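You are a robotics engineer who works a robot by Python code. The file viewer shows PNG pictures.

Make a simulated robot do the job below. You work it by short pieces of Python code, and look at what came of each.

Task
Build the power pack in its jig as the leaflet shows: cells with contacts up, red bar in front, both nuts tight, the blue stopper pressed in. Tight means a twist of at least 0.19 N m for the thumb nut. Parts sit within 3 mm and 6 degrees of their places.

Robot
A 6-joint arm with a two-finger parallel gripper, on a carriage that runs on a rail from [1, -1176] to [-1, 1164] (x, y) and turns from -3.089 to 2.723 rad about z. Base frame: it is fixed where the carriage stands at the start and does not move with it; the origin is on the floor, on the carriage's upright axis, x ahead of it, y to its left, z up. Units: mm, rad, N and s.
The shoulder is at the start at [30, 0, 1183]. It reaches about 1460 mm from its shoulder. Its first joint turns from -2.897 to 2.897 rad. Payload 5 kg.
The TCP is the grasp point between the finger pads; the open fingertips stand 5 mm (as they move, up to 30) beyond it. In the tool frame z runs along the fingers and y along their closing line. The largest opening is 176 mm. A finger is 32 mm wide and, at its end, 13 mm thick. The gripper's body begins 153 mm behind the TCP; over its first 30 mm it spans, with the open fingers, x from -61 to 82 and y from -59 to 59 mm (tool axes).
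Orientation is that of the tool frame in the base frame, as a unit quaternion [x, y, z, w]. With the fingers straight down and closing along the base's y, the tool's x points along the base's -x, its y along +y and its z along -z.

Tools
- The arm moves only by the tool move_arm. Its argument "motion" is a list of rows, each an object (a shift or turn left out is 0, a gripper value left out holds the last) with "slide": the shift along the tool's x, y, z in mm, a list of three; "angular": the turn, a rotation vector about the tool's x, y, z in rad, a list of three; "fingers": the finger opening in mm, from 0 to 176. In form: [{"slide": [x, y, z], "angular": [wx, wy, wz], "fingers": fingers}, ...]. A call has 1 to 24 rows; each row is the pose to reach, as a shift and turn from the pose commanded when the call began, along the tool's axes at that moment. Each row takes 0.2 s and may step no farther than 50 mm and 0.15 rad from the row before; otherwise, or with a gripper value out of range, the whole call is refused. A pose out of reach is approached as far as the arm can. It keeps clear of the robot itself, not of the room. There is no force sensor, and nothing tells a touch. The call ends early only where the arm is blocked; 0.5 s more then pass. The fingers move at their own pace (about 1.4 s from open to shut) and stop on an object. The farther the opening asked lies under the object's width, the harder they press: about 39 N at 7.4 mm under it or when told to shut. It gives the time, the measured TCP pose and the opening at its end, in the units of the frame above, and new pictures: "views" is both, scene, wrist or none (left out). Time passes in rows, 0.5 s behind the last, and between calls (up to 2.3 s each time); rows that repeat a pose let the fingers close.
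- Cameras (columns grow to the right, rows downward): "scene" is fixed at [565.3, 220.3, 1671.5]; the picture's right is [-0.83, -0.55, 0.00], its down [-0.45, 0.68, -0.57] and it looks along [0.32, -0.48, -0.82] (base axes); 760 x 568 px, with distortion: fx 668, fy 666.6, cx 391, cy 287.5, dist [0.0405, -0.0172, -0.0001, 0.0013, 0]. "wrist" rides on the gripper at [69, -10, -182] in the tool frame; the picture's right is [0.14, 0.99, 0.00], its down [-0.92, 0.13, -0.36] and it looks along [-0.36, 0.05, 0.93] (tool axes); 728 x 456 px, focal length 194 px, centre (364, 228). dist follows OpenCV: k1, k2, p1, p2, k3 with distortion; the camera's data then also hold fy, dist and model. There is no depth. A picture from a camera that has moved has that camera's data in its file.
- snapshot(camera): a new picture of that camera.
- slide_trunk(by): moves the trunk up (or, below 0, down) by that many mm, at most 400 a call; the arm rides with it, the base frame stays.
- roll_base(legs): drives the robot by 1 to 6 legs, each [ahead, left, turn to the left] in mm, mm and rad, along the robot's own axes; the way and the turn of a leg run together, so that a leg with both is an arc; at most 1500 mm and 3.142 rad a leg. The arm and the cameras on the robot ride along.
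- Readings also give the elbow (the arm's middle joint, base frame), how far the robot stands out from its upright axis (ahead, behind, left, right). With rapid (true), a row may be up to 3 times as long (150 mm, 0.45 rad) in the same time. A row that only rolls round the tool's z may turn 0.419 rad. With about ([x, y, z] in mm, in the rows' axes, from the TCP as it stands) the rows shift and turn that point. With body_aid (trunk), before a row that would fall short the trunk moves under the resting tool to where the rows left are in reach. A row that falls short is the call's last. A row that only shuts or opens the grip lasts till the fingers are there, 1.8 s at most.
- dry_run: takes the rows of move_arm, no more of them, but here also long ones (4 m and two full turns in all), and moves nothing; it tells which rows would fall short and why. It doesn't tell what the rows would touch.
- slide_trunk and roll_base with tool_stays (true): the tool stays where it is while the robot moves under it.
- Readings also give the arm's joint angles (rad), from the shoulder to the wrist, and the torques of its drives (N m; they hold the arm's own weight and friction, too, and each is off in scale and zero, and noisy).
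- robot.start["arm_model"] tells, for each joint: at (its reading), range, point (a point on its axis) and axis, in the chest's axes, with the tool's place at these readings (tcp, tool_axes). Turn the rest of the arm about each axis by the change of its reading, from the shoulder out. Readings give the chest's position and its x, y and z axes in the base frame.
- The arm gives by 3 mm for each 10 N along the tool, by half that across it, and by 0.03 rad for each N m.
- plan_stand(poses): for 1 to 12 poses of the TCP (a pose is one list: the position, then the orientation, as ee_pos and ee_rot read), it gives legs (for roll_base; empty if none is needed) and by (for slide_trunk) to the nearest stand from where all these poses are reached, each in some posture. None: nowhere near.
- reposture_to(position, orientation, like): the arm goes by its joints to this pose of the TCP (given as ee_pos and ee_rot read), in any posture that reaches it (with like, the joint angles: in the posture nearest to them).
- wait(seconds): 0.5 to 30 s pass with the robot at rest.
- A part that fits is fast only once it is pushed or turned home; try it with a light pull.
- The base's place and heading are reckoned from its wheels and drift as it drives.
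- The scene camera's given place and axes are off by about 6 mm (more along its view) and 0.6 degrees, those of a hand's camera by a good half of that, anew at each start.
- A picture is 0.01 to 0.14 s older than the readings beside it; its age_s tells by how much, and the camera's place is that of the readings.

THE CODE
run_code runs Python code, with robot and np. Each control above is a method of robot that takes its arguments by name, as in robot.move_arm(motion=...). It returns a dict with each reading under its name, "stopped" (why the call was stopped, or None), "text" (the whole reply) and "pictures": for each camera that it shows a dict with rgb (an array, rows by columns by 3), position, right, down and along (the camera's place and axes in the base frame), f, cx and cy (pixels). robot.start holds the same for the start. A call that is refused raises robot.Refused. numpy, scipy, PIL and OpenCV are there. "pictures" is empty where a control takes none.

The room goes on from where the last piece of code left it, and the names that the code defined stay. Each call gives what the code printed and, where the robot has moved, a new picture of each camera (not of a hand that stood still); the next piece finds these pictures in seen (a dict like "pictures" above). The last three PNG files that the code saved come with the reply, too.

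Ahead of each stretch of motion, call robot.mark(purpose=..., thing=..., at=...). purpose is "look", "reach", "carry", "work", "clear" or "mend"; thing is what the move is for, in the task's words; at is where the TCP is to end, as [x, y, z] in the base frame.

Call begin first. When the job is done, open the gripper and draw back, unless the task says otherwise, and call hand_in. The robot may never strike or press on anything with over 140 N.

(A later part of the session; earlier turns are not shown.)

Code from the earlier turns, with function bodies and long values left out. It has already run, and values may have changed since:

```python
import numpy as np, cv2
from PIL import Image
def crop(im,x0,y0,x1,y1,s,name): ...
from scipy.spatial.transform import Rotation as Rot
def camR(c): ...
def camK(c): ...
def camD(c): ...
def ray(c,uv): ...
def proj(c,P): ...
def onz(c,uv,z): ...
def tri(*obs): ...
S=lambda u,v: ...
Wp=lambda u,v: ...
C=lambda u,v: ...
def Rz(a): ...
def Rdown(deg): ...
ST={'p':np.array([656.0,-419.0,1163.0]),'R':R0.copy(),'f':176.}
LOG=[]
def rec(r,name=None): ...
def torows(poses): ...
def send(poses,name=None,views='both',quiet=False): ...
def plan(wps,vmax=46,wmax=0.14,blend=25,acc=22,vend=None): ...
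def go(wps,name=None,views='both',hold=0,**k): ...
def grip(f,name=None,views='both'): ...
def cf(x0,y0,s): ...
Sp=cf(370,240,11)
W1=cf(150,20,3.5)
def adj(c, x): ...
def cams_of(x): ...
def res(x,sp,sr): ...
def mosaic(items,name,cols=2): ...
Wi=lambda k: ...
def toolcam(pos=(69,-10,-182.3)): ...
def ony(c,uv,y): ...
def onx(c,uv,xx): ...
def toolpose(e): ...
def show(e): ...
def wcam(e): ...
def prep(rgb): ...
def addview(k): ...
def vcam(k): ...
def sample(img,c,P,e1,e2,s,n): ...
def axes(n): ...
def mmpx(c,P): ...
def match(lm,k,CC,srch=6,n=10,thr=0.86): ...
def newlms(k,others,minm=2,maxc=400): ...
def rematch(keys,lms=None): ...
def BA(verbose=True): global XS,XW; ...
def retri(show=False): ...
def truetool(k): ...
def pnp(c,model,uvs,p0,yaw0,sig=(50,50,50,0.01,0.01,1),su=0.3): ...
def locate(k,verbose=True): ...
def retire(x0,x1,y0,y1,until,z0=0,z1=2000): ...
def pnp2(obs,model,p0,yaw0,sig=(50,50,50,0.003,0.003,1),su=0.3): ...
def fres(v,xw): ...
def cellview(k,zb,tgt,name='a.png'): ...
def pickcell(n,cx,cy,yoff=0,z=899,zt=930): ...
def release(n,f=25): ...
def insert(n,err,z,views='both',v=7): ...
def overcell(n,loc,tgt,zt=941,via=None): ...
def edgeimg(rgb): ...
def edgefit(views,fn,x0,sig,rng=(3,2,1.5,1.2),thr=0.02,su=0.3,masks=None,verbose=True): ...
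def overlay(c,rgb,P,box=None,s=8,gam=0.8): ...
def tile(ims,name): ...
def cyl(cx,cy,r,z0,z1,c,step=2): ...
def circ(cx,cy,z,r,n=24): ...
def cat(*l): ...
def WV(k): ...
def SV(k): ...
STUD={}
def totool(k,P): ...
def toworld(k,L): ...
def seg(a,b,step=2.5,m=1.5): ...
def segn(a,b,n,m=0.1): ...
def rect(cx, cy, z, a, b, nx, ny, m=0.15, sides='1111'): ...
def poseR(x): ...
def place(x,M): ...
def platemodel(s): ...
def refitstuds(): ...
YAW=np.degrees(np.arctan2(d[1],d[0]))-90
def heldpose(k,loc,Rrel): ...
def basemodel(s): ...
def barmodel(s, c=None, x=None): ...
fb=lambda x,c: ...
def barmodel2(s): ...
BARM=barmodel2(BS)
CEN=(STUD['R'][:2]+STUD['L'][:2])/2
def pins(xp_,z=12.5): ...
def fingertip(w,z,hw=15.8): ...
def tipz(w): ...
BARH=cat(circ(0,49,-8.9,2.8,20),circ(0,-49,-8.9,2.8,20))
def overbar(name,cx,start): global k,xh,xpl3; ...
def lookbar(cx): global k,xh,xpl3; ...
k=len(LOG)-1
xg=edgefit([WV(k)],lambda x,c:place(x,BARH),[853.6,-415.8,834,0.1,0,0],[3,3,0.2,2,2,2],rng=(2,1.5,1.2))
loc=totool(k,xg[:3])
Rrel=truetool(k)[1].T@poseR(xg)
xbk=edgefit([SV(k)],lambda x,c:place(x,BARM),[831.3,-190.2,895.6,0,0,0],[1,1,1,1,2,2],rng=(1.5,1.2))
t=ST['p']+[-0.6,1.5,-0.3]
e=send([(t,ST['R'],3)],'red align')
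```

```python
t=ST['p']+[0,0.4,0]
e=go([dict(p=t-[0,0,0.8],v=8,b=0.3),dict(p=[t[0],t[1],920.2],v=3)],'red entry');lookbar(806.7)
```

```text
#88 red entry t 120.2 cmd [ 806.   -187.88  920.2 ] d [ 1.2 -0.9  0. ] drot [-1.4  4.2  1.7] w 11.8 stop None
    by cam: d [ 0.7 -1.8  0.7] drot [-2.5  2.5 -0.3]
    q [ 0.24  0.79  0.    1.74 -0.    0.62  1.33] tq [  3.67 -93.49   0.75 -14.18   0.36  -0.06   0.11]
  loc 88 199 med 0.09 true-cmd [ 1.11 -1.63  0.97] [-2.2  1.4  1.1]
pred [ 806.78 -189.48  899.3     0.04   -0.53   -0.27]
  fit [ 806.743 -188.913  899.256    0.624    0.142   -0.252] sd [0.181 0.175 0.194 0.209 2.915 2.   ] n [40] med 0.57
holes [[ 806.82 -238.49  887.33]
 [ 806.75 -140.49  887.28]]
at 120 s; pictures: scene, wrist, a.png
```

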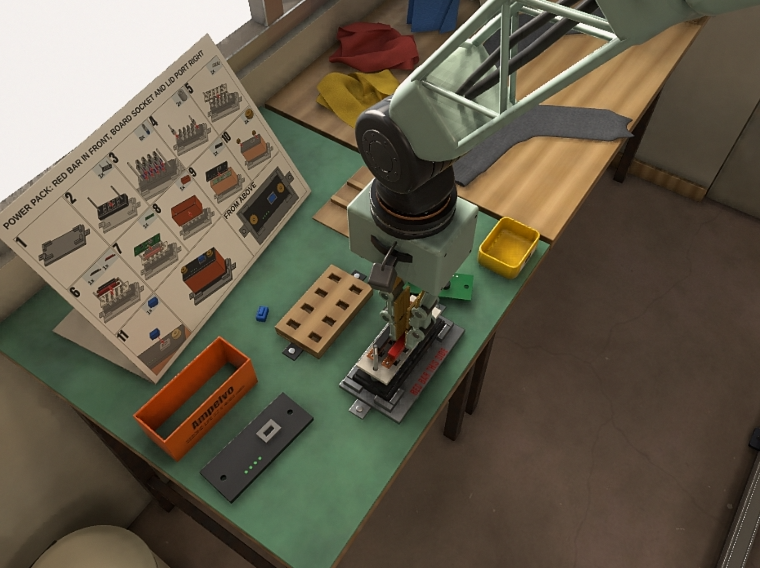

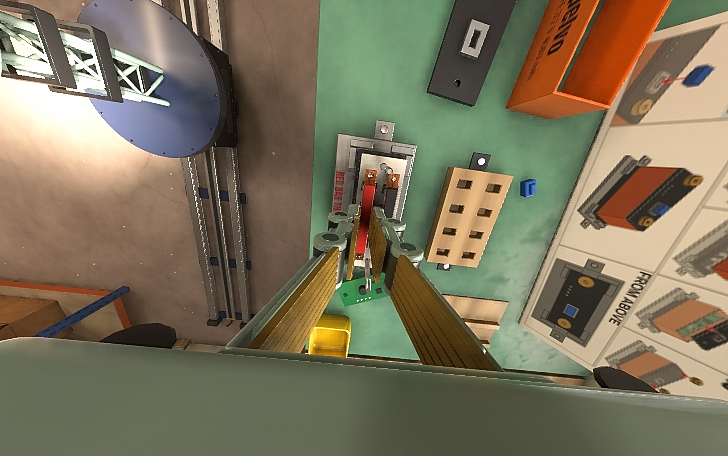

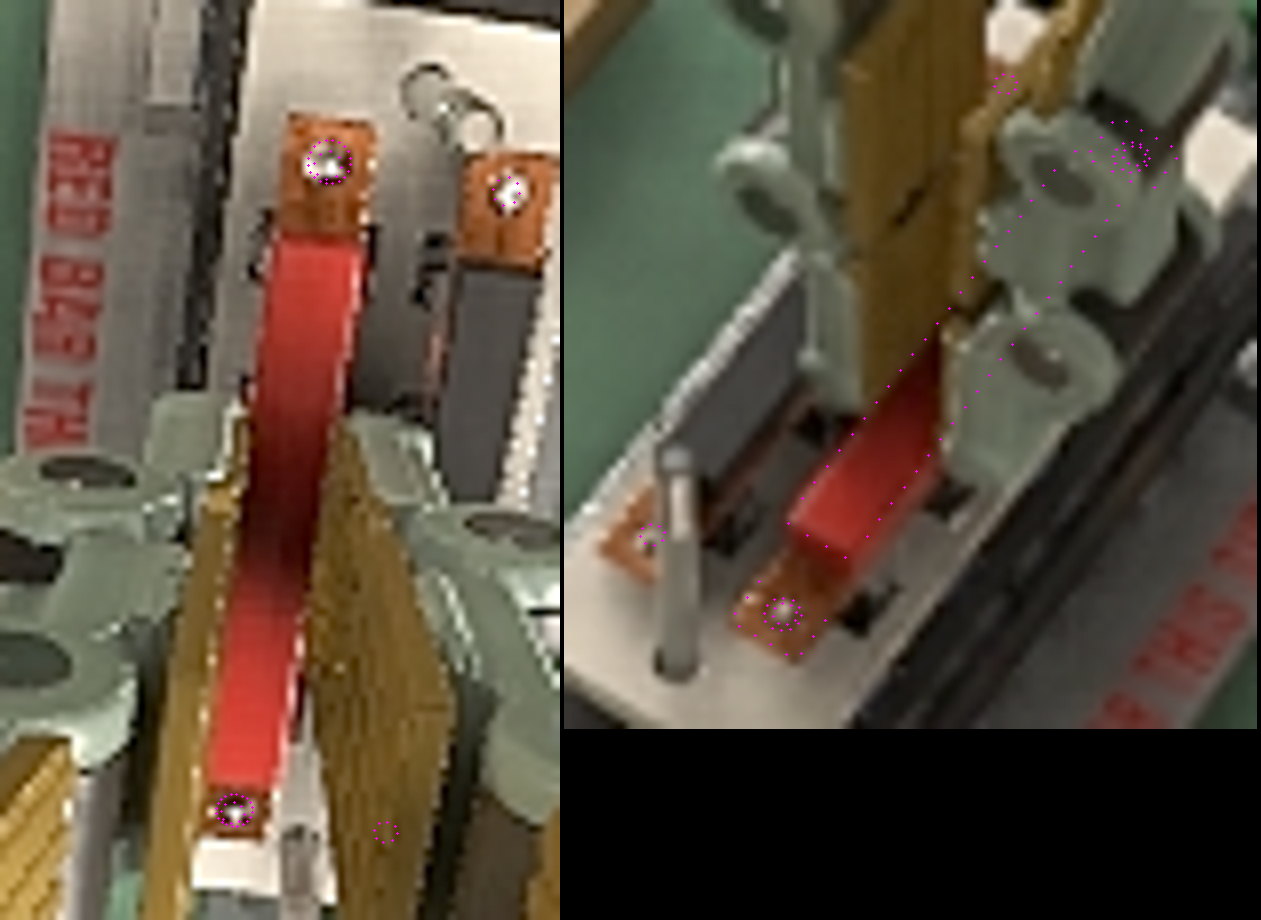

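```python
def boardmodel(s): return cat(rect(0,0,0,s[0],s[1],12,36,0.04),circ(0,s[2],0,s[3],16),circ(0,-s[2],0,s[3],16))
xq=edgefit([WV(k) for k in (23,28,33,51,53,74,79,85)]+[SV(47),SV(85)],lambda x,c:place(x,boardmodel(x[6:])),[850.6,-318,839.2,115.2,0,0,24,68,60,4.2],[3,3,3,2,50,50,2,3,1,1],rng=(2.5,1.5,1.2))
# socket place on the board
print('socket',tri((vcam('S'),Sp(490,395)),(vcam(1),W1(619,469)))[0])
tile([overlay(*WV(85),place(xq,boardmodel(xq[6:]))[0],s=5),overlay(*WV(18),place(xq,boardmodel(xq[6:]))[0],s=5)],'a.png')
tile([overlay(*WV(47),place(xq,boardmodel(xq[6:]))[0][:1],box=[400,0,570,150],s=6),overlay(*WV(63),place(xq,boardmodel(xq[6:]))[0][:1],box=[260,0,450,90],s=4)],'b.png')
```

```text
fit [ 850.431 -317.911  838.715  114.974   -1.363    5.18    23.861   68.97    60.034    3.747] sd [0.037 0.026 0.075 0.027 1.416 3.647 0.024 0.048 0.051 0.033] n [127, 126, 125, 125, 128, 128, 128, 127, 124, 124] med 0.35
socket [ 869.88 -310.05  848.62]
at 120 s; pictures: a.png, b.png
```

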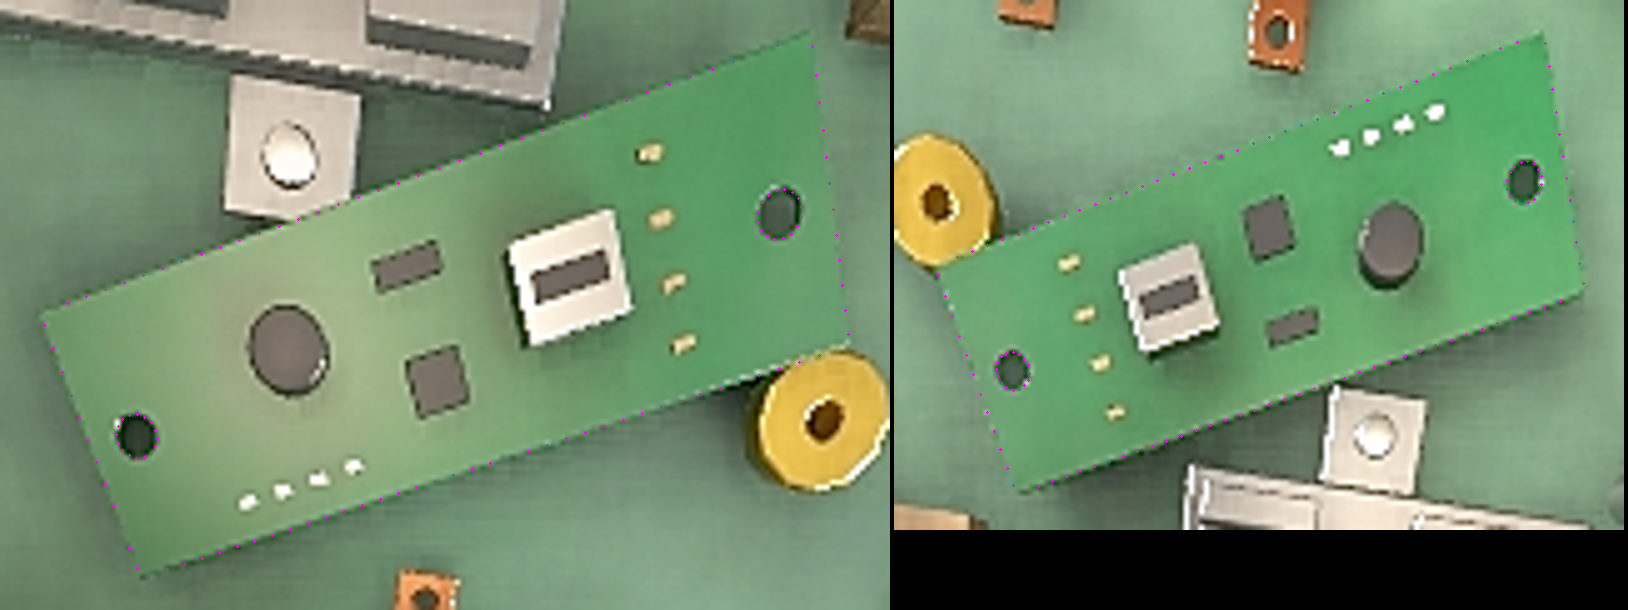

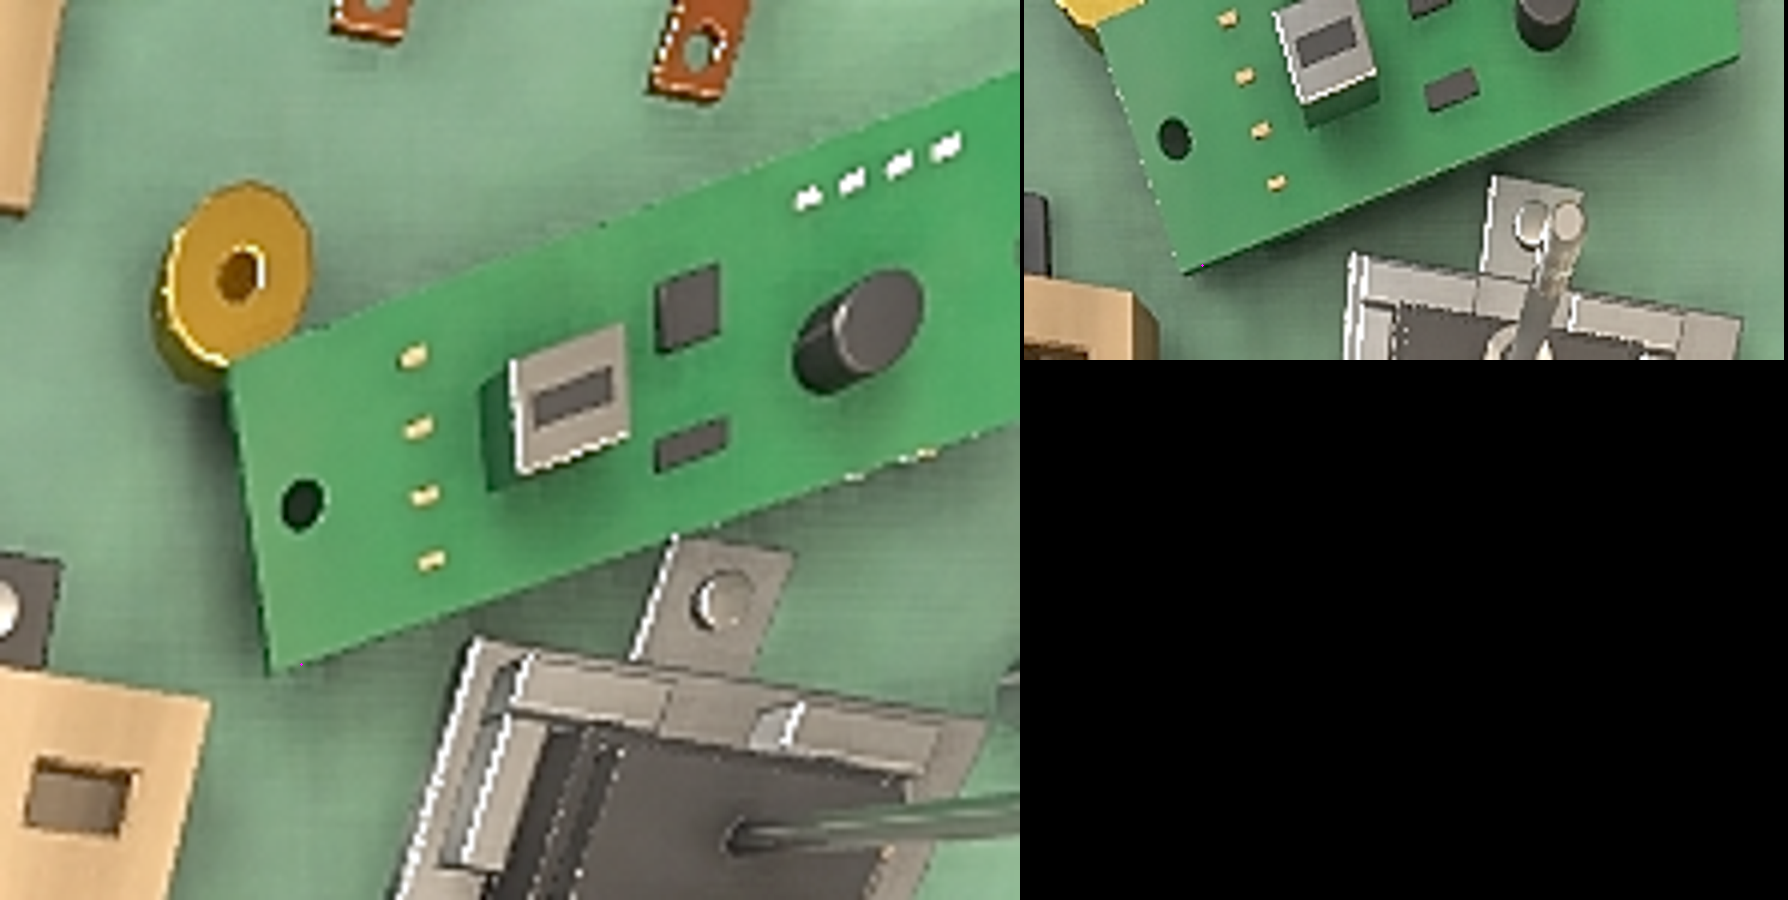

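```python
QS=xq[6:].copy()
robot.mark(purpose='clear',thing='red bar',at=[806,-188,975])
p=ST['p']+[0,0,0.8]
send([(p,ST['R'],17),(p,ST['R'],17)],'red release',views='none')
gp=xq[:3]+poseR(xq)@[0,8,0];gp[2]=862
robot.mark(purpose='reach',thing='green board',at=list(gp))
e=go([dict(p=[806,-188,945],v=20,b=10),dict(p=[812,-205,985],R=Rdown(-65),f=55,b=15),dict(p=[gp[0],gp[1]+0.8,965],R=Rdown(12),b=20),dict(p=[gp[0]-0.2,gp[1]+0.8,886],R=Rdown(25),v=22)],'board hover')
k=len(LOG)-1;locate(k)
xq2=edgefit([WV(k)],lambda x,c:place(x,boardmodel(QS)),xq[:6],[2,2,0.3,2,3,3],rng=(2,1.5,1.2))
xrb=edgefit([SV(k)],lambda x,c:place(x,BARM),[806.7,-190.2,895.6,0,0,0],[1,1,1,1,2,2],rng=(1.5,1.2))
p,R=truetool(k);T_=np.array([[sx*16,sy*(27.5+d),tipz(55)+(p[2]-862)] for sx in (1,-1) for sy in (1,-1) for d in (0,13)])@R.T+p
tile([overlay(*WV(k),np.vstack([place(xq2,boardmodel(QS))[0],T_]),box=[310,130,470,290],s=5),overlay(*SV(k),place(xrb,BARM)[0][:1],box=[350,290,450,395],s=7)],'a.png')
```

```text
#89 red release t 120.9 cmd [ 806.   -187.88  921.  ] d [ 0.4 -0.2 -0.2] drot [-1.4  4.2  1.7] w 17.0 stop None
    q [0.24 0.78 0.   1.74 0.   0.62 1.33] tq [  2.92 -91.59  -0.04 -14.03   0.42   0.12   0.1 ]
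#90 board hover t 125.2 cmd [ 842.98 -320.49  886.  ] d [0.1 0.7 0.1] drot [-0.9  3.9 -0.7] w 55.0 stop None
    by cam: d [2.5 0.8 0.8] drot [-0.   1.9 -1.1]
    q [ 0.37  0.9   0.    1.54 -0.01  0.7  -0.81] tq [   3.61 -101.92    0.59  -14.07    0.39    0.07    0.03]
  loc 90 109 med 0.21 true-cmd [1.22 1.01 0.4 ] [-0.8  2.6 -2.2]
  fit [ 850.579 -317.895  838.835  114.923   -2.421    4.894] sd [0.117 0.095 0.247 0.111 2.745 2.985] n [127] med 0.38
  fit [ 807.471 -189.972  895.655    0.356   -0.003    0.171] sd [0.278 0.463 0.835 0.247 1.942 1.996] n [89] med 0.36
at 125 s; pictures: scene, wrist, a.png
```

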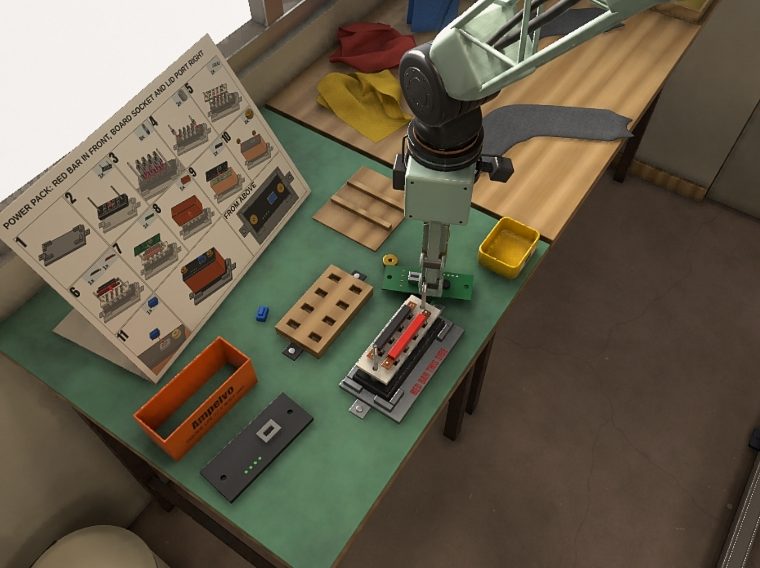

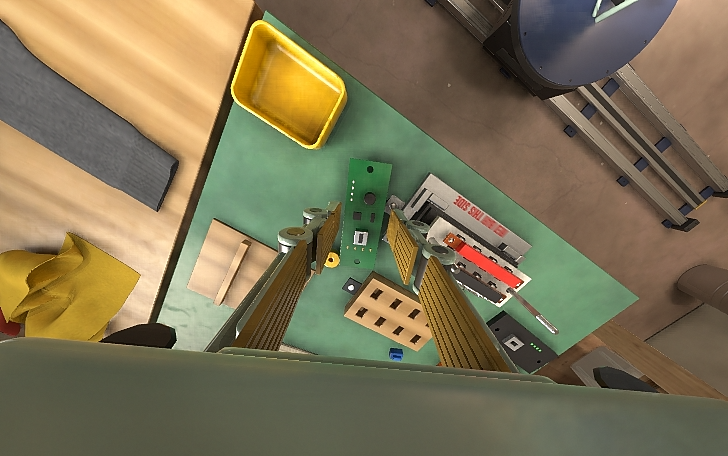

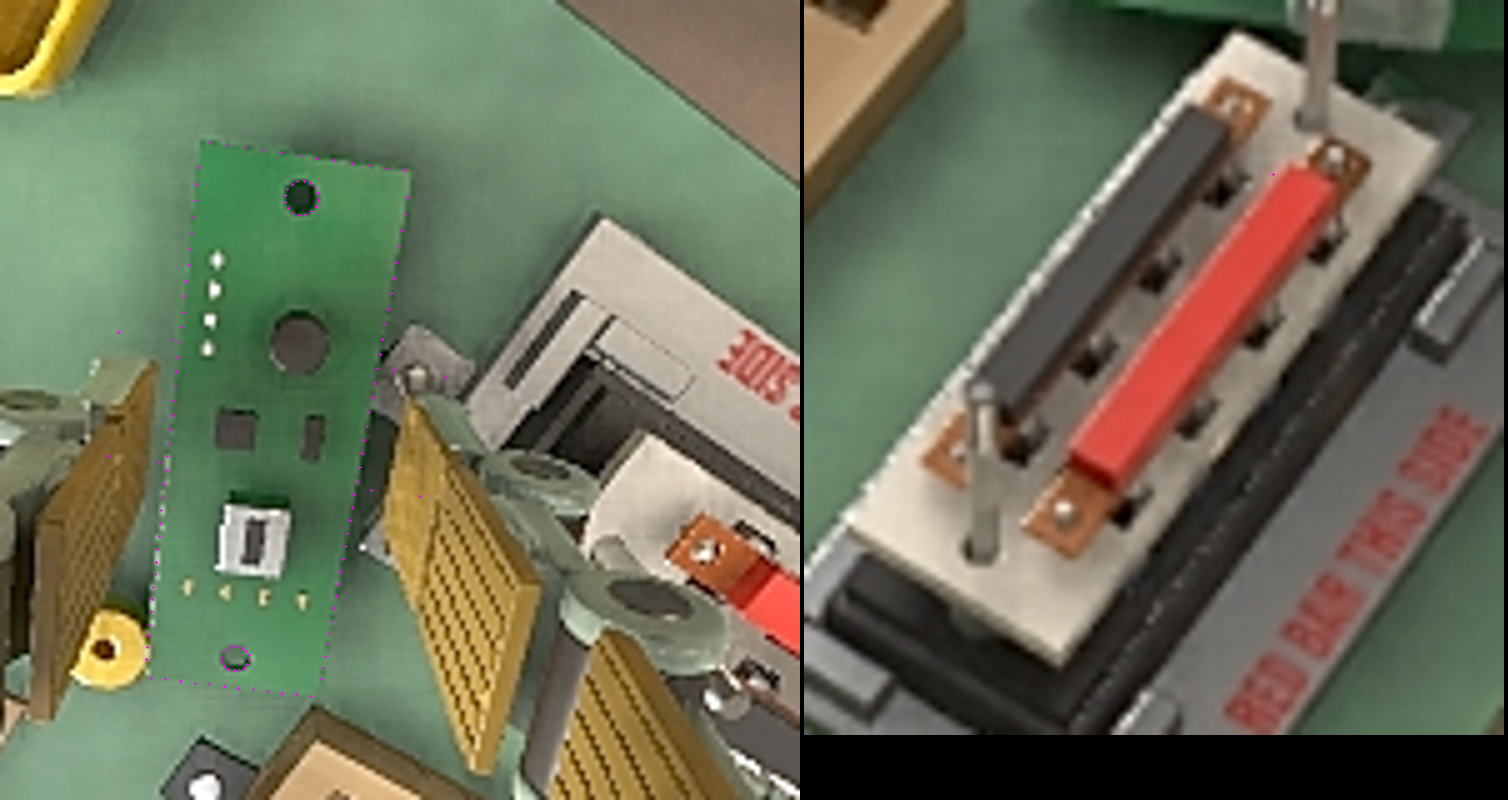

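```python
e=go(dict(p=[842.4,-321.9,861.5],v=9,R=Rdown(25.05)),'board down',views='none')
e=grip(39,'board grip');k=len(LOG)-1;locate(k);retire(770,925,-375,-262,k-1,836,856)
assert 45<e['w']<50,e['w']
xg=edgefit([WV(k)],lambda x,c:place(x,boardmodel(QS)),xq[:6],[2,2,0.5,2,10,10],rng=(2,1.5,1.2))
loc=totool(k,xg[:3]);Rrel=truetool(k)[1].T@poseR(xg);print(loc,Rot.from_matrix(Rrel@Rdown(-90)).as_rotvec()*1000)
tile([overlay(*WV(k),place(xg,boardmodel(QS))[0],s=4)],'a.png')
```

```text
#91 board down t 126.3 cmd [ 842.4 -321.9  861.5] d [-0.7  1.1  0.7] drot [-3.3  5.4 -1.6] w 55.0 stop None
    q [ 0.38  0.93  0.    1.54 -0.01  0.67 -0.81] tq [   4.12 -103.41    1.25  -15.71    0.43   -0.04   -0.08]
#92 board grip t 127.4 cmd [ 842.4 -321.9  861.5] d [ 0.6 -0.2 -1. ] drot [-2.8  3.5 -1.6] w 47.9 stop None
    by cam: d [ 1.3 -0.2  1.2] drot [-1.7  0.7 -4.7]
    q [ 0.38  0.93  0.    1.54 -0.01  0.67 -0.81] tq [   4.4  -103.97   -0.28  -15.23    0.44    0.02    0.02]
  loc 92 90 med 0.31 true-cmd [0.75 0.62 0.48] [-0.9  0.8 -4.7]
  fit [ 850.795 -318.298  838.636  114.744   -6.491    4.687] sd [0.114 0.096 0.357 0.102 5.467 9.085] n [127] med 0.38
[-8.21 -0.48 23.34] [ 4.23 -7.53  0.64]
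at 127 s; pictures: scene, wrist, a.png
```

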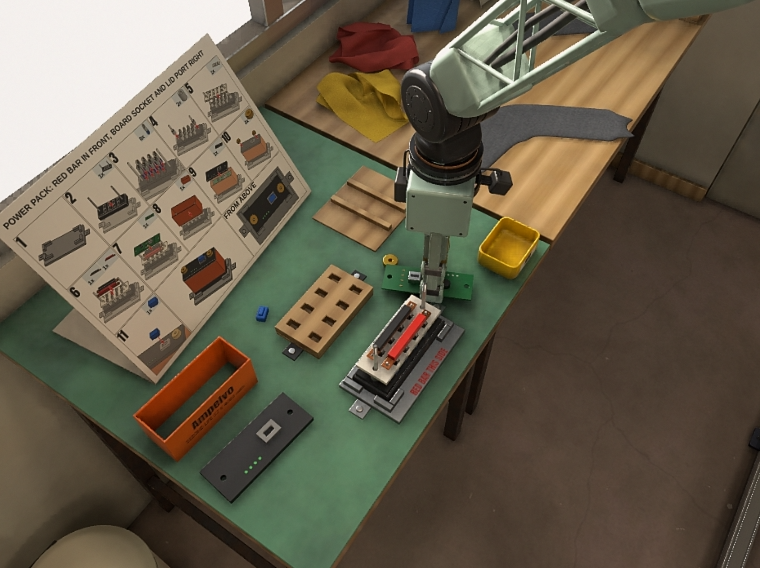

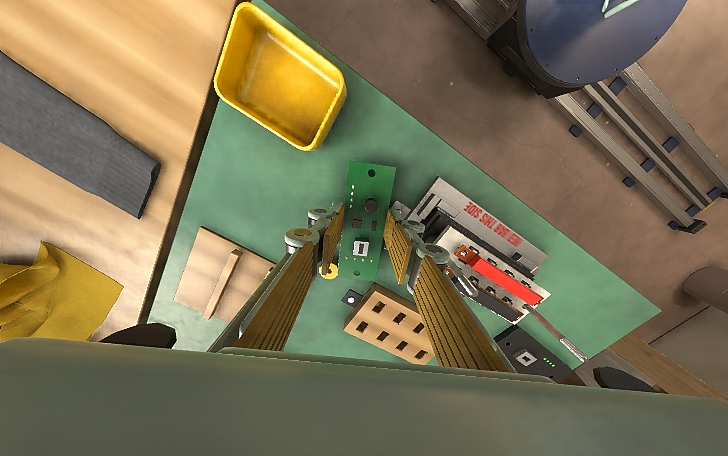

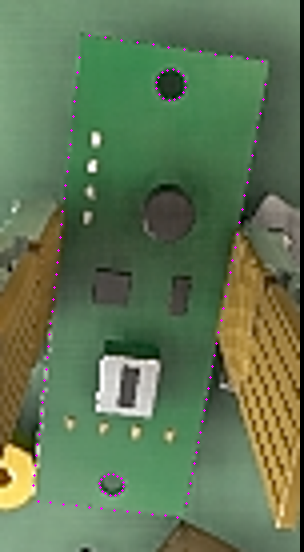

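```python
Rt=Rdown(-90+YAW)
t=np.array([*CEN,957])-Rt@loc-[0.3,-0.9,0.8]
robot.mark(purpose='carry',thing='green board onto the studs',at=[t[0],t[1],923])
e=go([dict(p=[842.4,-321.9,925],v=22,b=12),dict(p=[838,-305,990],R=Rdown(-10),b=20),dict(p=[t[0],t[1],992],R=Rt,b=8),dict(p=t,v=10)],'board over')
k=len(LOG)-1;locate(k);x0=heldpose(k,loc,Rrel);print('pred',x0)
xh=edgefit([WV(k)],lambda x,c:place(x,boardmodel(QS)),x0,[2,2,0.5,2,10,10],rng=(2,1.5,1.2))
tile([overlay(*WV(k),cat(place(xh,boardmodel(QS)),circ(*STUD['R'][:2],936.5,3,10),circ(*STUD['L'][:2],936.5,3,10))[0],box=[335,150,405,320],s=5),overlay(*SV(k),place(xh,boardmodel(QS))[0][:1],box=[345,245,465,385],s=6)],'a.png')
```

```text
#93 board over t 131.8 cmd [ 818.66 -181.31  979.54] d [ 0.1  0.5 -1.2] drot [ 8.5 -0.   3.8] w 47.9 stop None
    by cam: d [ 1.4 -0.9 -0.3] drot [ 2.6 -1.3  3.4]
    q [0.23 0.73 0.   1.69 0.01 0.72 1.34] tq [  3.66 -92.67   1.36 -15.31   0.45   0.01  -0.05]
  loc 93 231 med 0.08 true-cmd [ 1.18 -1.58 -0.08] [ 2.2 -1.4  2.4]
pred [ 819.38 -191.05  956.1    -0.11   -5.29    2.81]
  fit [ 819.249 -190.952  955.594   -0.09    -5.228    4.503] sd [0.079 0.123 0.354 0.1   5.506 9.093] n [123] med 0.36
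at 132 s; pictures: scene, wrist, a.png
```

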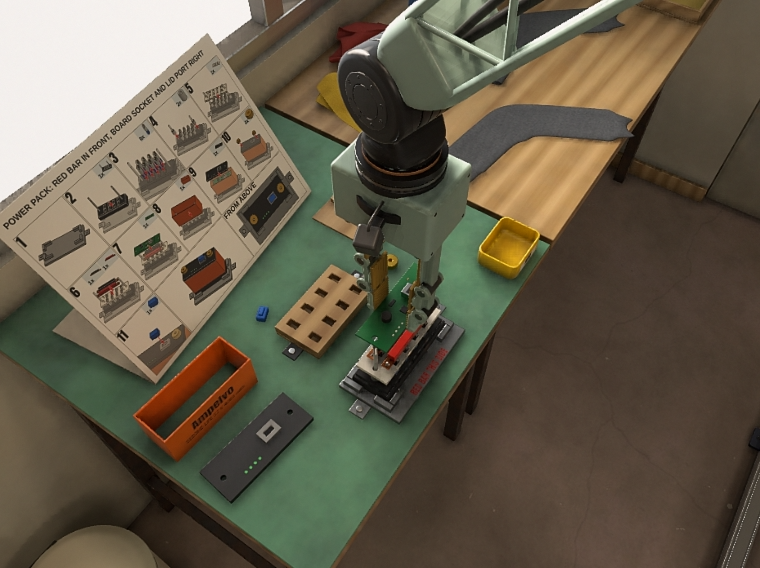

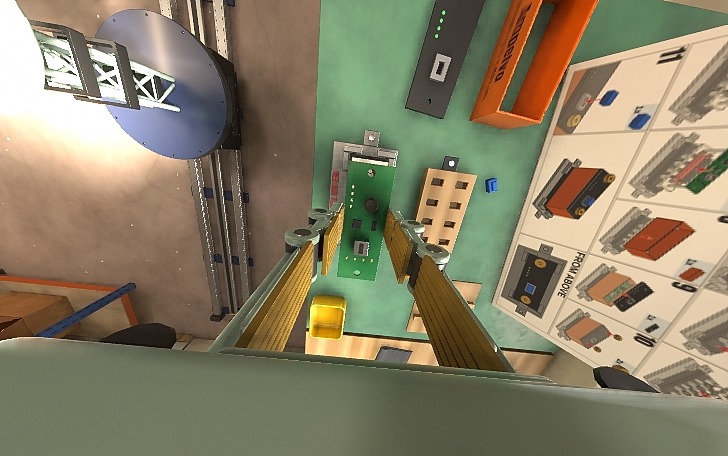

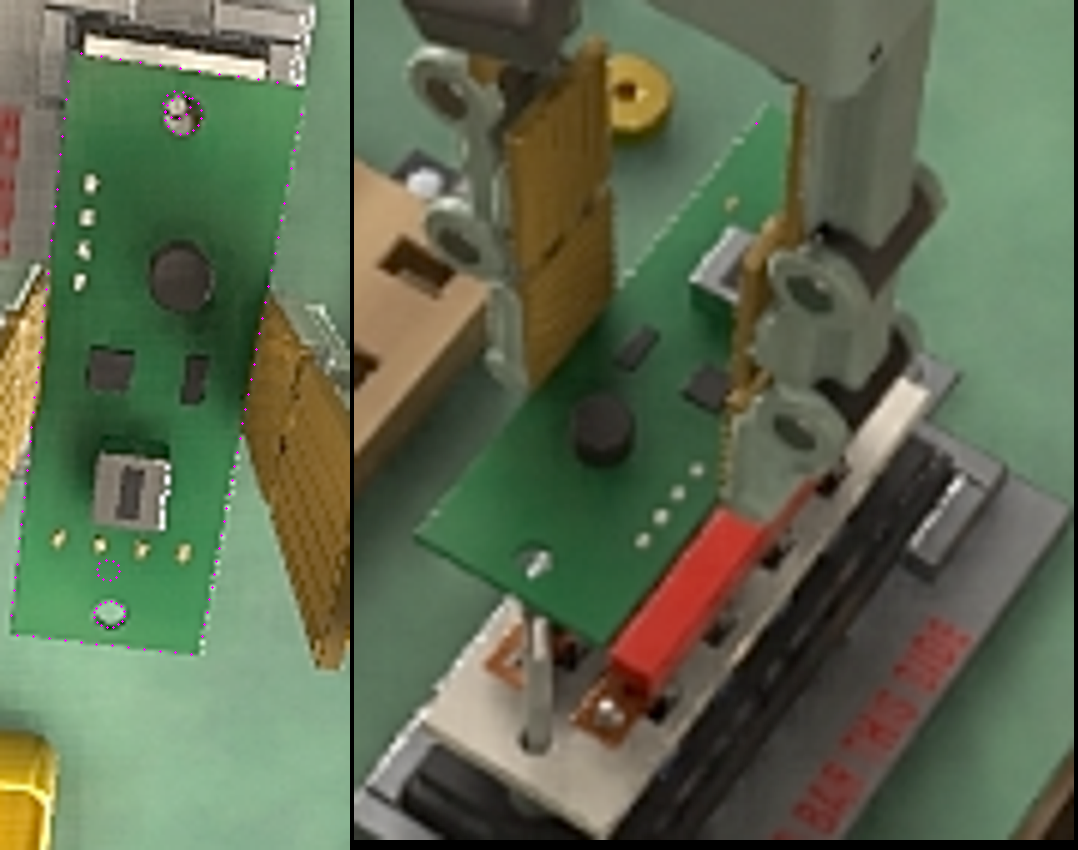

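```python
def lookpart(model,sig=(2,2,0.5,2,15,10),box=[335,150,405,320],s=5,sbox=[345,265,465,395]):
    global k,xh,x0
    k=len(LOG)-1;locate(k);x0=heldpose(k,loc,Rrel);print('pred',x0)
    xh=edgefit([WV(k)],lambda x,c:place(x,model),x0,list(sig),rng=(2,1.5,1.2));print('  err',xh[:2]-CEN,xh[3]-YAW)
    tile([overlay(*WV(k),cat(place(xh,model),circ(*STUD['R'][:2],936.5,3,10),circ(*STUD['L'][:2],936.5,3,10))[0],box=box,s=s),overlay(*SV(k),place(xh,model)[0][:1],box=sbox,s=s)],'a.png')
t=ST['p']+[-0.5,0.3,0]
e=go(dict(p=[t[0],t[1],965.3],v=7),'board near');lookpart(boardmodel(QS))
```

```text
#94 board near t 132.8 cmd [ 818.16 -181.01  965.3 ] d [-0.8 -1.3 -0.7] drot [ 8.5 -0.   5.2] w 47.9 stop None
    by cam: d [ 0.5 -1.8  0.6] drot [ 2.5 -1.4  3.3]
    q [0.23 0.74 0.   1.7  0.01 0.69 1.33] tq [  3.31 -93.48   0.48 -16.84   0.42  -0.14  -0.2 ]
  loc 94 225 med 0.07 true-cmd [ 0.22 -1.61  0.29] [ 2.4 -1.8  3.4]
pred [ 817.94 -190.78  942.23   -0.06   -5.16    2.48]
  fit [ 817.884 -190.655  942.015   -0.12    -1.469    3.247] sd [0.083 0.132 0.37  0.107 6.076 9.149] n [122] med 0.37
  err [-0.56 -0.24] 0.096966395768768
at 133 s; pictures: scene, wrist, a.png
```

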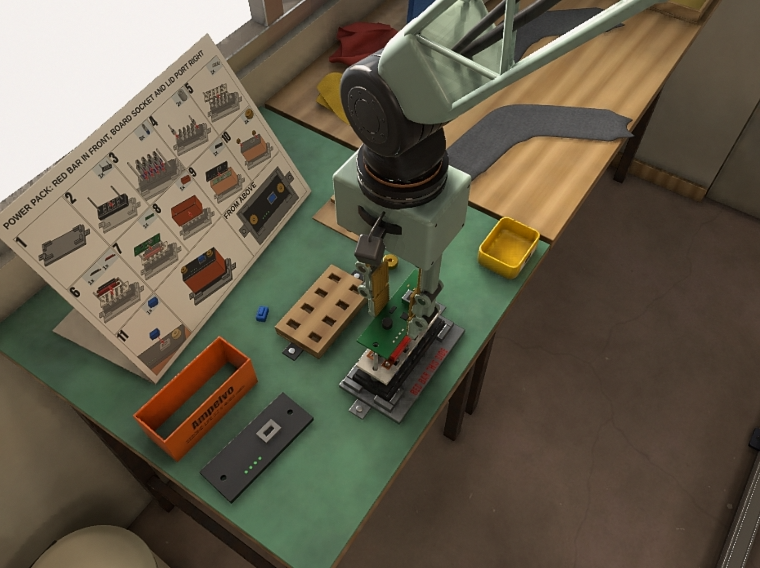

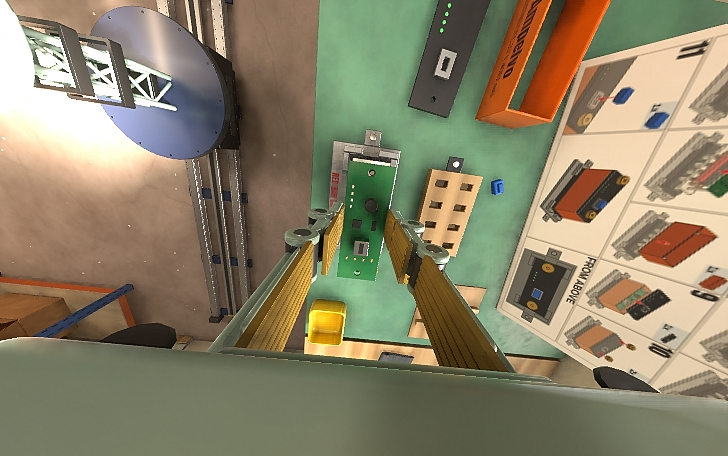

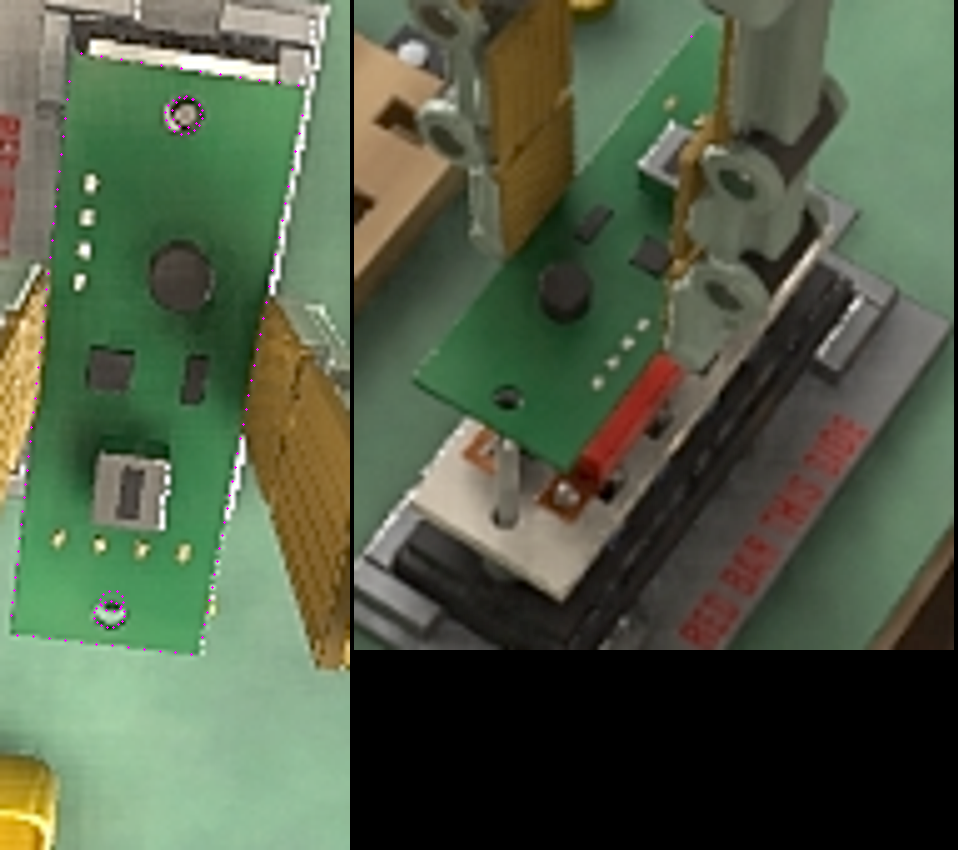

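```python
t=ST['p']+[0.3,0.1,0]
e=go(dict(p=[t[0],t[1],956.5],v=3.5),'board entry');lookpart(boardmodel(QS))
if truetool(k)[0][2]-ST['p'][2]<1.8 and abs(xh[4]-x0[4])<16:
    e=go([dict(p=[t[0],t[1],932],v=12,b=0),dict(p=[t[0],t[1],922.5],v=4)],'board home');lookpart(boardmodel(QS))
```

```text
#95 board entry t 133.8 cmd [ 818.46 -180.91  956.5 ] d [-0.2  0.8 -0.5] drot [ 8.5 -0.   5.2] w 47.9 stop None
    by cam: d [ 0.9 -0.9 -0.3] drot [ 3.2 -0.3  6.3]
    q [0.23 0.75 0.   1.71 0.01 0.68 1.34] tq [  3.27 -91.51  -0.29 -16.15   0.57   0.04  -0.02]
  loc 95 216 med 0.08 true-cmd [ 0.26 -0.74  0.39] [ 2.  -1.8  3.5]
pred [ 818.28 -189.81  933.54   -0.05   -5.52    2.44]
  fit [ 818.338 -189.692  933.743    0.062    2.069    1.869] sd [0.092 0.132 0.393 0.116 6.241 9.098] n [125] med 0.57
  err [-0.11  0.73] 0.2793660175700034
#96 board home t 135.1 cmd [ 818.46 -180.91  922.5 ] d [-1.1  0.6 -1. ] drot [ 8.5 -0.   5.2] w 47.9 stop None
    by cam: d [-0.2 -1.8  0.8] drot [2.5 0.8 4.7]
    q [0.23 0.79 0.   1.72 0.01 0.63 1.34] tq [  3.38 -91.89  -0.26 -14.26   0.5   -0.03   0.03]
  loc 96 191 med 0.08 true-cmd [-0.02 -1.19  0.6 ] [ 2.3 -0.4  3.5]
pred [ 817.97 -190.26  899.75   -0.06   -5.23    3.83]
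  fit [ 817.911 -190.051  899.425    0.016   -6.861    4.637] sd [0.084 0.147 0.364 0.104 6.098 9.106] n [116] med 0.38
  err [-0.54  0.37] 0.23278349872772555
at 135 s; pictures: scene, wrist, a.png
```

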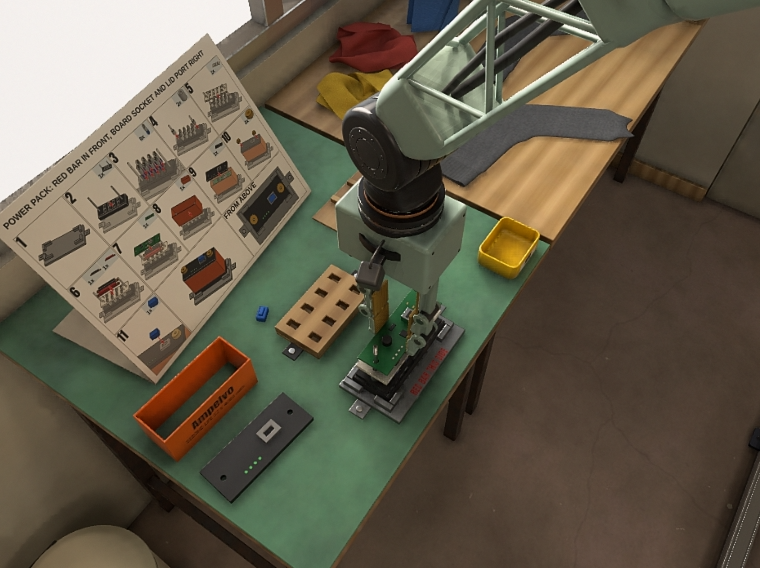

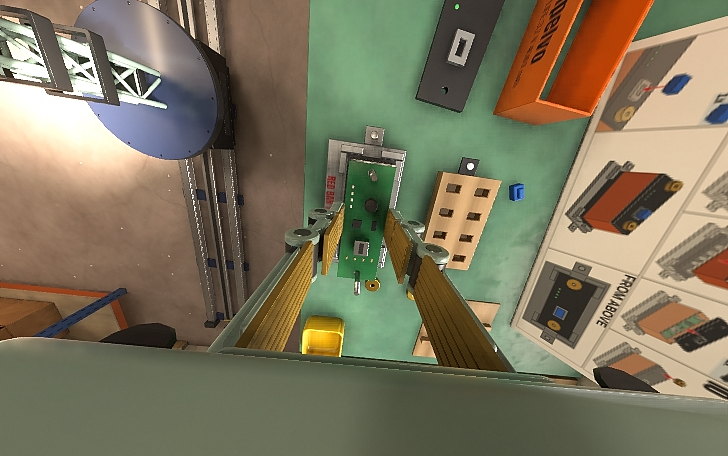

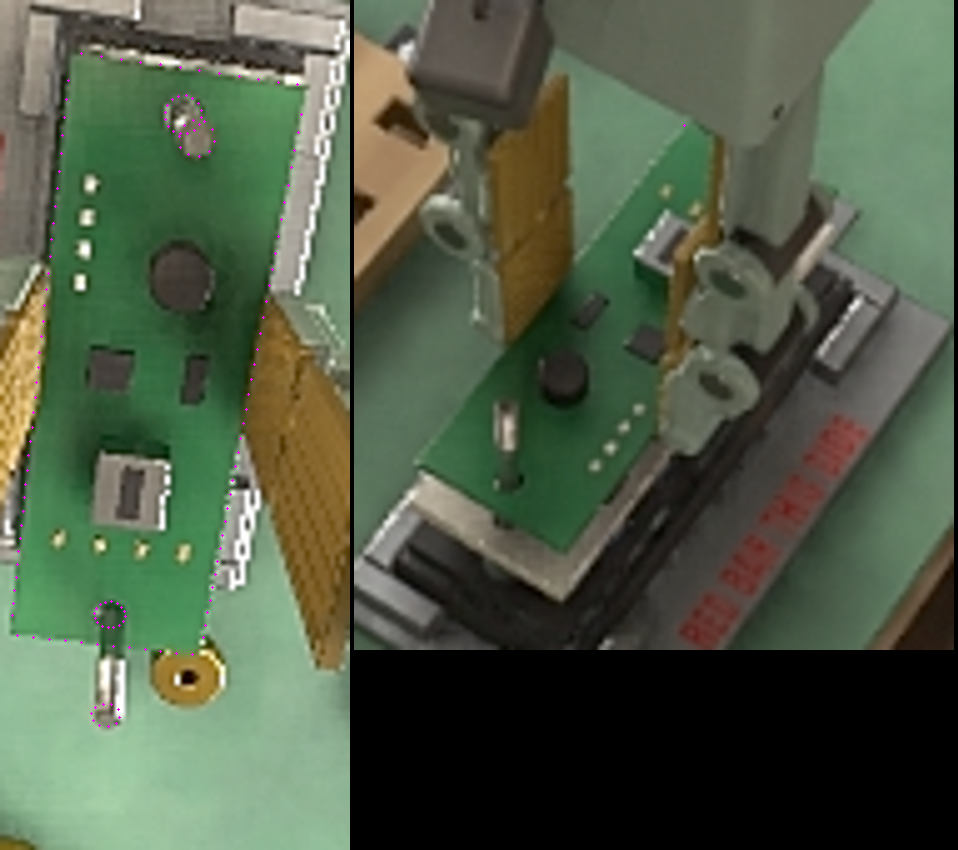

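```python
def casemodel(s,c=None,x=None):
    # s: half width, half length, wall, height ; origin at the top centre
    a,b,w,h=s[:4];l=[rect(0,0,0,a,b,10,26,0.06),rect(0,0,0,a-w,b-w,10,26,0.08)]
    if c is not None:
        q=poseR(x).T@(c['position']-x[:3])
        sd=''.join('1' if t else '0' for t in (q[0]>a+8,q[0]<-a-8,q[1]>b+8,q[1]<-b-8))
        if '1' in sd: l.append(rect(0,0,-h,a,b,10,26,0.06,sd))
    return cat(*l)
x00=np.array([998.3,28.3,887.5,-4.1,0,0])
fc=lambda x,c:place(x,casemodel(x[6:],c,x00))
xc=edgefit([WV(3),WV(4),WV(48),WV(61),WV(93),SV(96)],fc,[*x00,29.5,74.5,2.5,65],[3,3,3,2,3,3,2,2,1,3],rng=(2.5,1.5,1.0))
def lidmodel(s): return cat(rect(0,0,0,s[0],s[1],12,30,0.05),circ(0,s[2],0,s[3],14),circ(0,-s[2],0,s[3],14))
xl=edgefit([WV(3),WV(4),WV(93),WV(94),WV(68),SV(96)],lambda x,c:place(x,lidmodel(x[6:])),[900.6,28.9,830.2,-6.6,0,0,30,75,60,4],[3,3,3,2,3,3,2,2,1,1],rng=(2.5,1.5,1.0))
tile([overlay(*WV(4),fc(xc,vcam(4))[0],s=4),overlay(*SV(96),fc(xc,vcam('S'))[0],s=5),overlay(*WV(4),place(xl,lidmodel(xl[6:]))[0],s=6)],'a.png')
b4=[813.0,25.8,845.9,1.4,0,0]
xb4=edgefit([WV(3),WV(4),SV(0)],lambda x,c:place(x,cat(basemodel([9.3,5.9]),rect(0,0,0,x[6],x[7],10,26,0.06),rect(0,0,-x[10],x[8],x[9],10,26,0.06))),[*b4,26.7,71.7,30,75,3],[3,3,3,2,3,3,1,1,.3,.3,2],rng=(1.5,1.0))
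tile([overlay(*SV(0),place(xb4,cat(rect(0,0,0,xb4[6],xb4[7],10,26,0.06),rect(0,0,-xb4[10],xb4[8],xb4[9],10,26,0.06)))[0],box=[250,490,320,550],s=10)],'b.png')
```

```text
fit [999.025  28.219 887.109  -4.095   0.708   2.344  30.002  74.833   2.64   64.591] sd [0.087 0.059 0.099 0.062 1.156 1.828 0.061 0.064 0.052 0.25 ] n [159, 154, 155, 170, 134, 173] med 0.37
  fit [900.394  29.115 829.127  -6.393   4.81    1.49   29.991  75.914  59.904   3.73 ] sd [0.092 0.078 0.242 0.07  2.259 2.912 0.06  0.092 0.109 0.07 ] n [94, 90, 72, 67, 62, 111] med 0.38
  fit [813.056  25.784 846.179   1.62    2.067   2.571  26.428  71.106  29.772  74.977   5.611] sd [0.038 0.043 0.141 0.055 1.976 2.644 0.06  0.096 0.064 0.1   0.285] n [262, 245, 253] med 0.41
at 135 s; pictures: a.png, b.png
```

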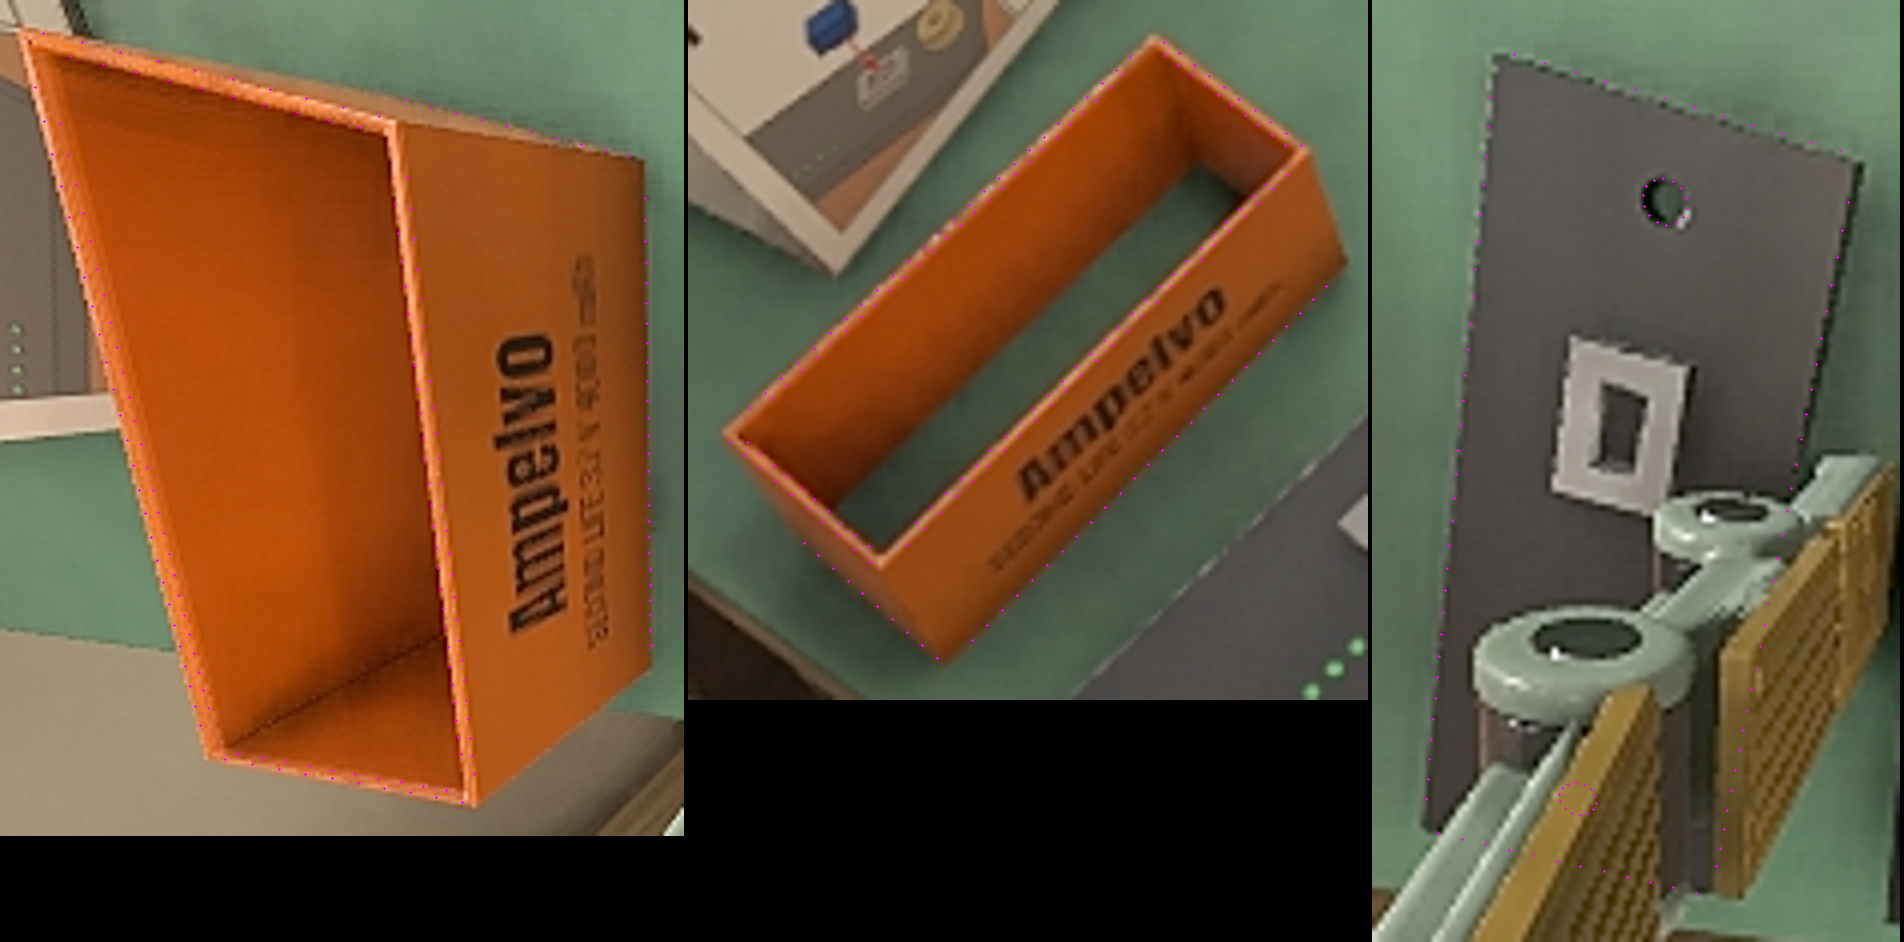

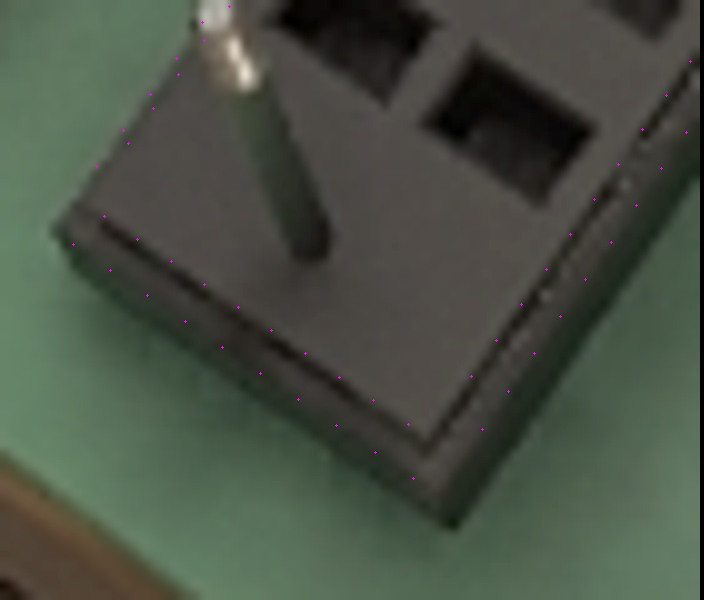

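```python
CS=xc[6:].copy();LS=xl[6:].copy()
robot.mark(purpose='clear',thing='green board',at=[818.5,-181,975])
e=grip(60,'board release',views='none')
robot.mark(purpose='reach',thing='orange case',at=[999,28.2,891])
e=go([dict(p=[818.5,-181,985],v=28,b=14),dict(p=[880,-110,985],f=76,b=40),dict(p=[998.6,29.2,950],R=Rdown(-94.1),b=20),dict(p=[998.6,29.2,890.5],v=18)],'case down')
k=len(LOG)-1;locate(k);retire(960,1040,-55,110,k,820,895)
xc2=edgefit([WV(k)],lambda x,c:place(x,casemodel(CS)),xc[:6],[2,2,0.3,2,3,3],rng=(2,1.5,1.0));print(totool(k,xc2[:3]))
xbd=edgefit([SV(k)],lambda x,c:place(x,boardmodel(QS)),[818.3,-190.2,898.8,0,0,0],[1,1,1,1,10,10],rng=(1.5,1.2))
tile([overlay(*WV(k),place(xc2,casemodel(CS))[0],box=[300,120,450,320],s=4),overlay(*SV(k),place(xbd,boardmodel(QS))[0][:1],box=[340,245,470,400],s=5)],'a.png')
```

```text
#97 board release t 135.7 cmd [ 818.46 -180.91  922.5 ] d [-1.   0.5 -1.5] drot [ 4.2 -1.4 -4.7] w 60.2 stop None
    q [0.23 0.79 0.   1.72 0.01 0.63 1.35] tq [  2.47 -94.48  -0.17 -15.63   0.51   0.13   0.03]
#98 case down t 138.8 cmd [998.6  29.2 890.5] d [-0.4 -0.5 -0.9] drot [2.9 2.7 2.2] w 75.9 stop None
    by cam: d [ 0.3 -2.1 -0.7] drot [1.5 3.2 2.5]
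    q [-0.03  1.02  0.    1.24  0.01  0.89  1.67] tq [   4.06 -111.      0.98  -18.68    0.26    0.02    0.04]
  loc 98 68 med 0.20 true-cmd [ 0.03 -1.33 -0.01] [0.6 3.3 1.8]
  fit [998.841  27.094 887.041  -3.924   1.729   1.956] sd [0.069 0.132 0.203 0.099 2.55  2.96 ] n [129] med 0.42
[-0.76  0.27  3.45]
  fit [ 817.338 -190.64   898.428   -0.172    0.039   10.591] sd [0.293 0.447 0.826 0.168 4.632 8.162] n [120] med 0.43
at 139 s; pictures: scene, wrist, a.png
```

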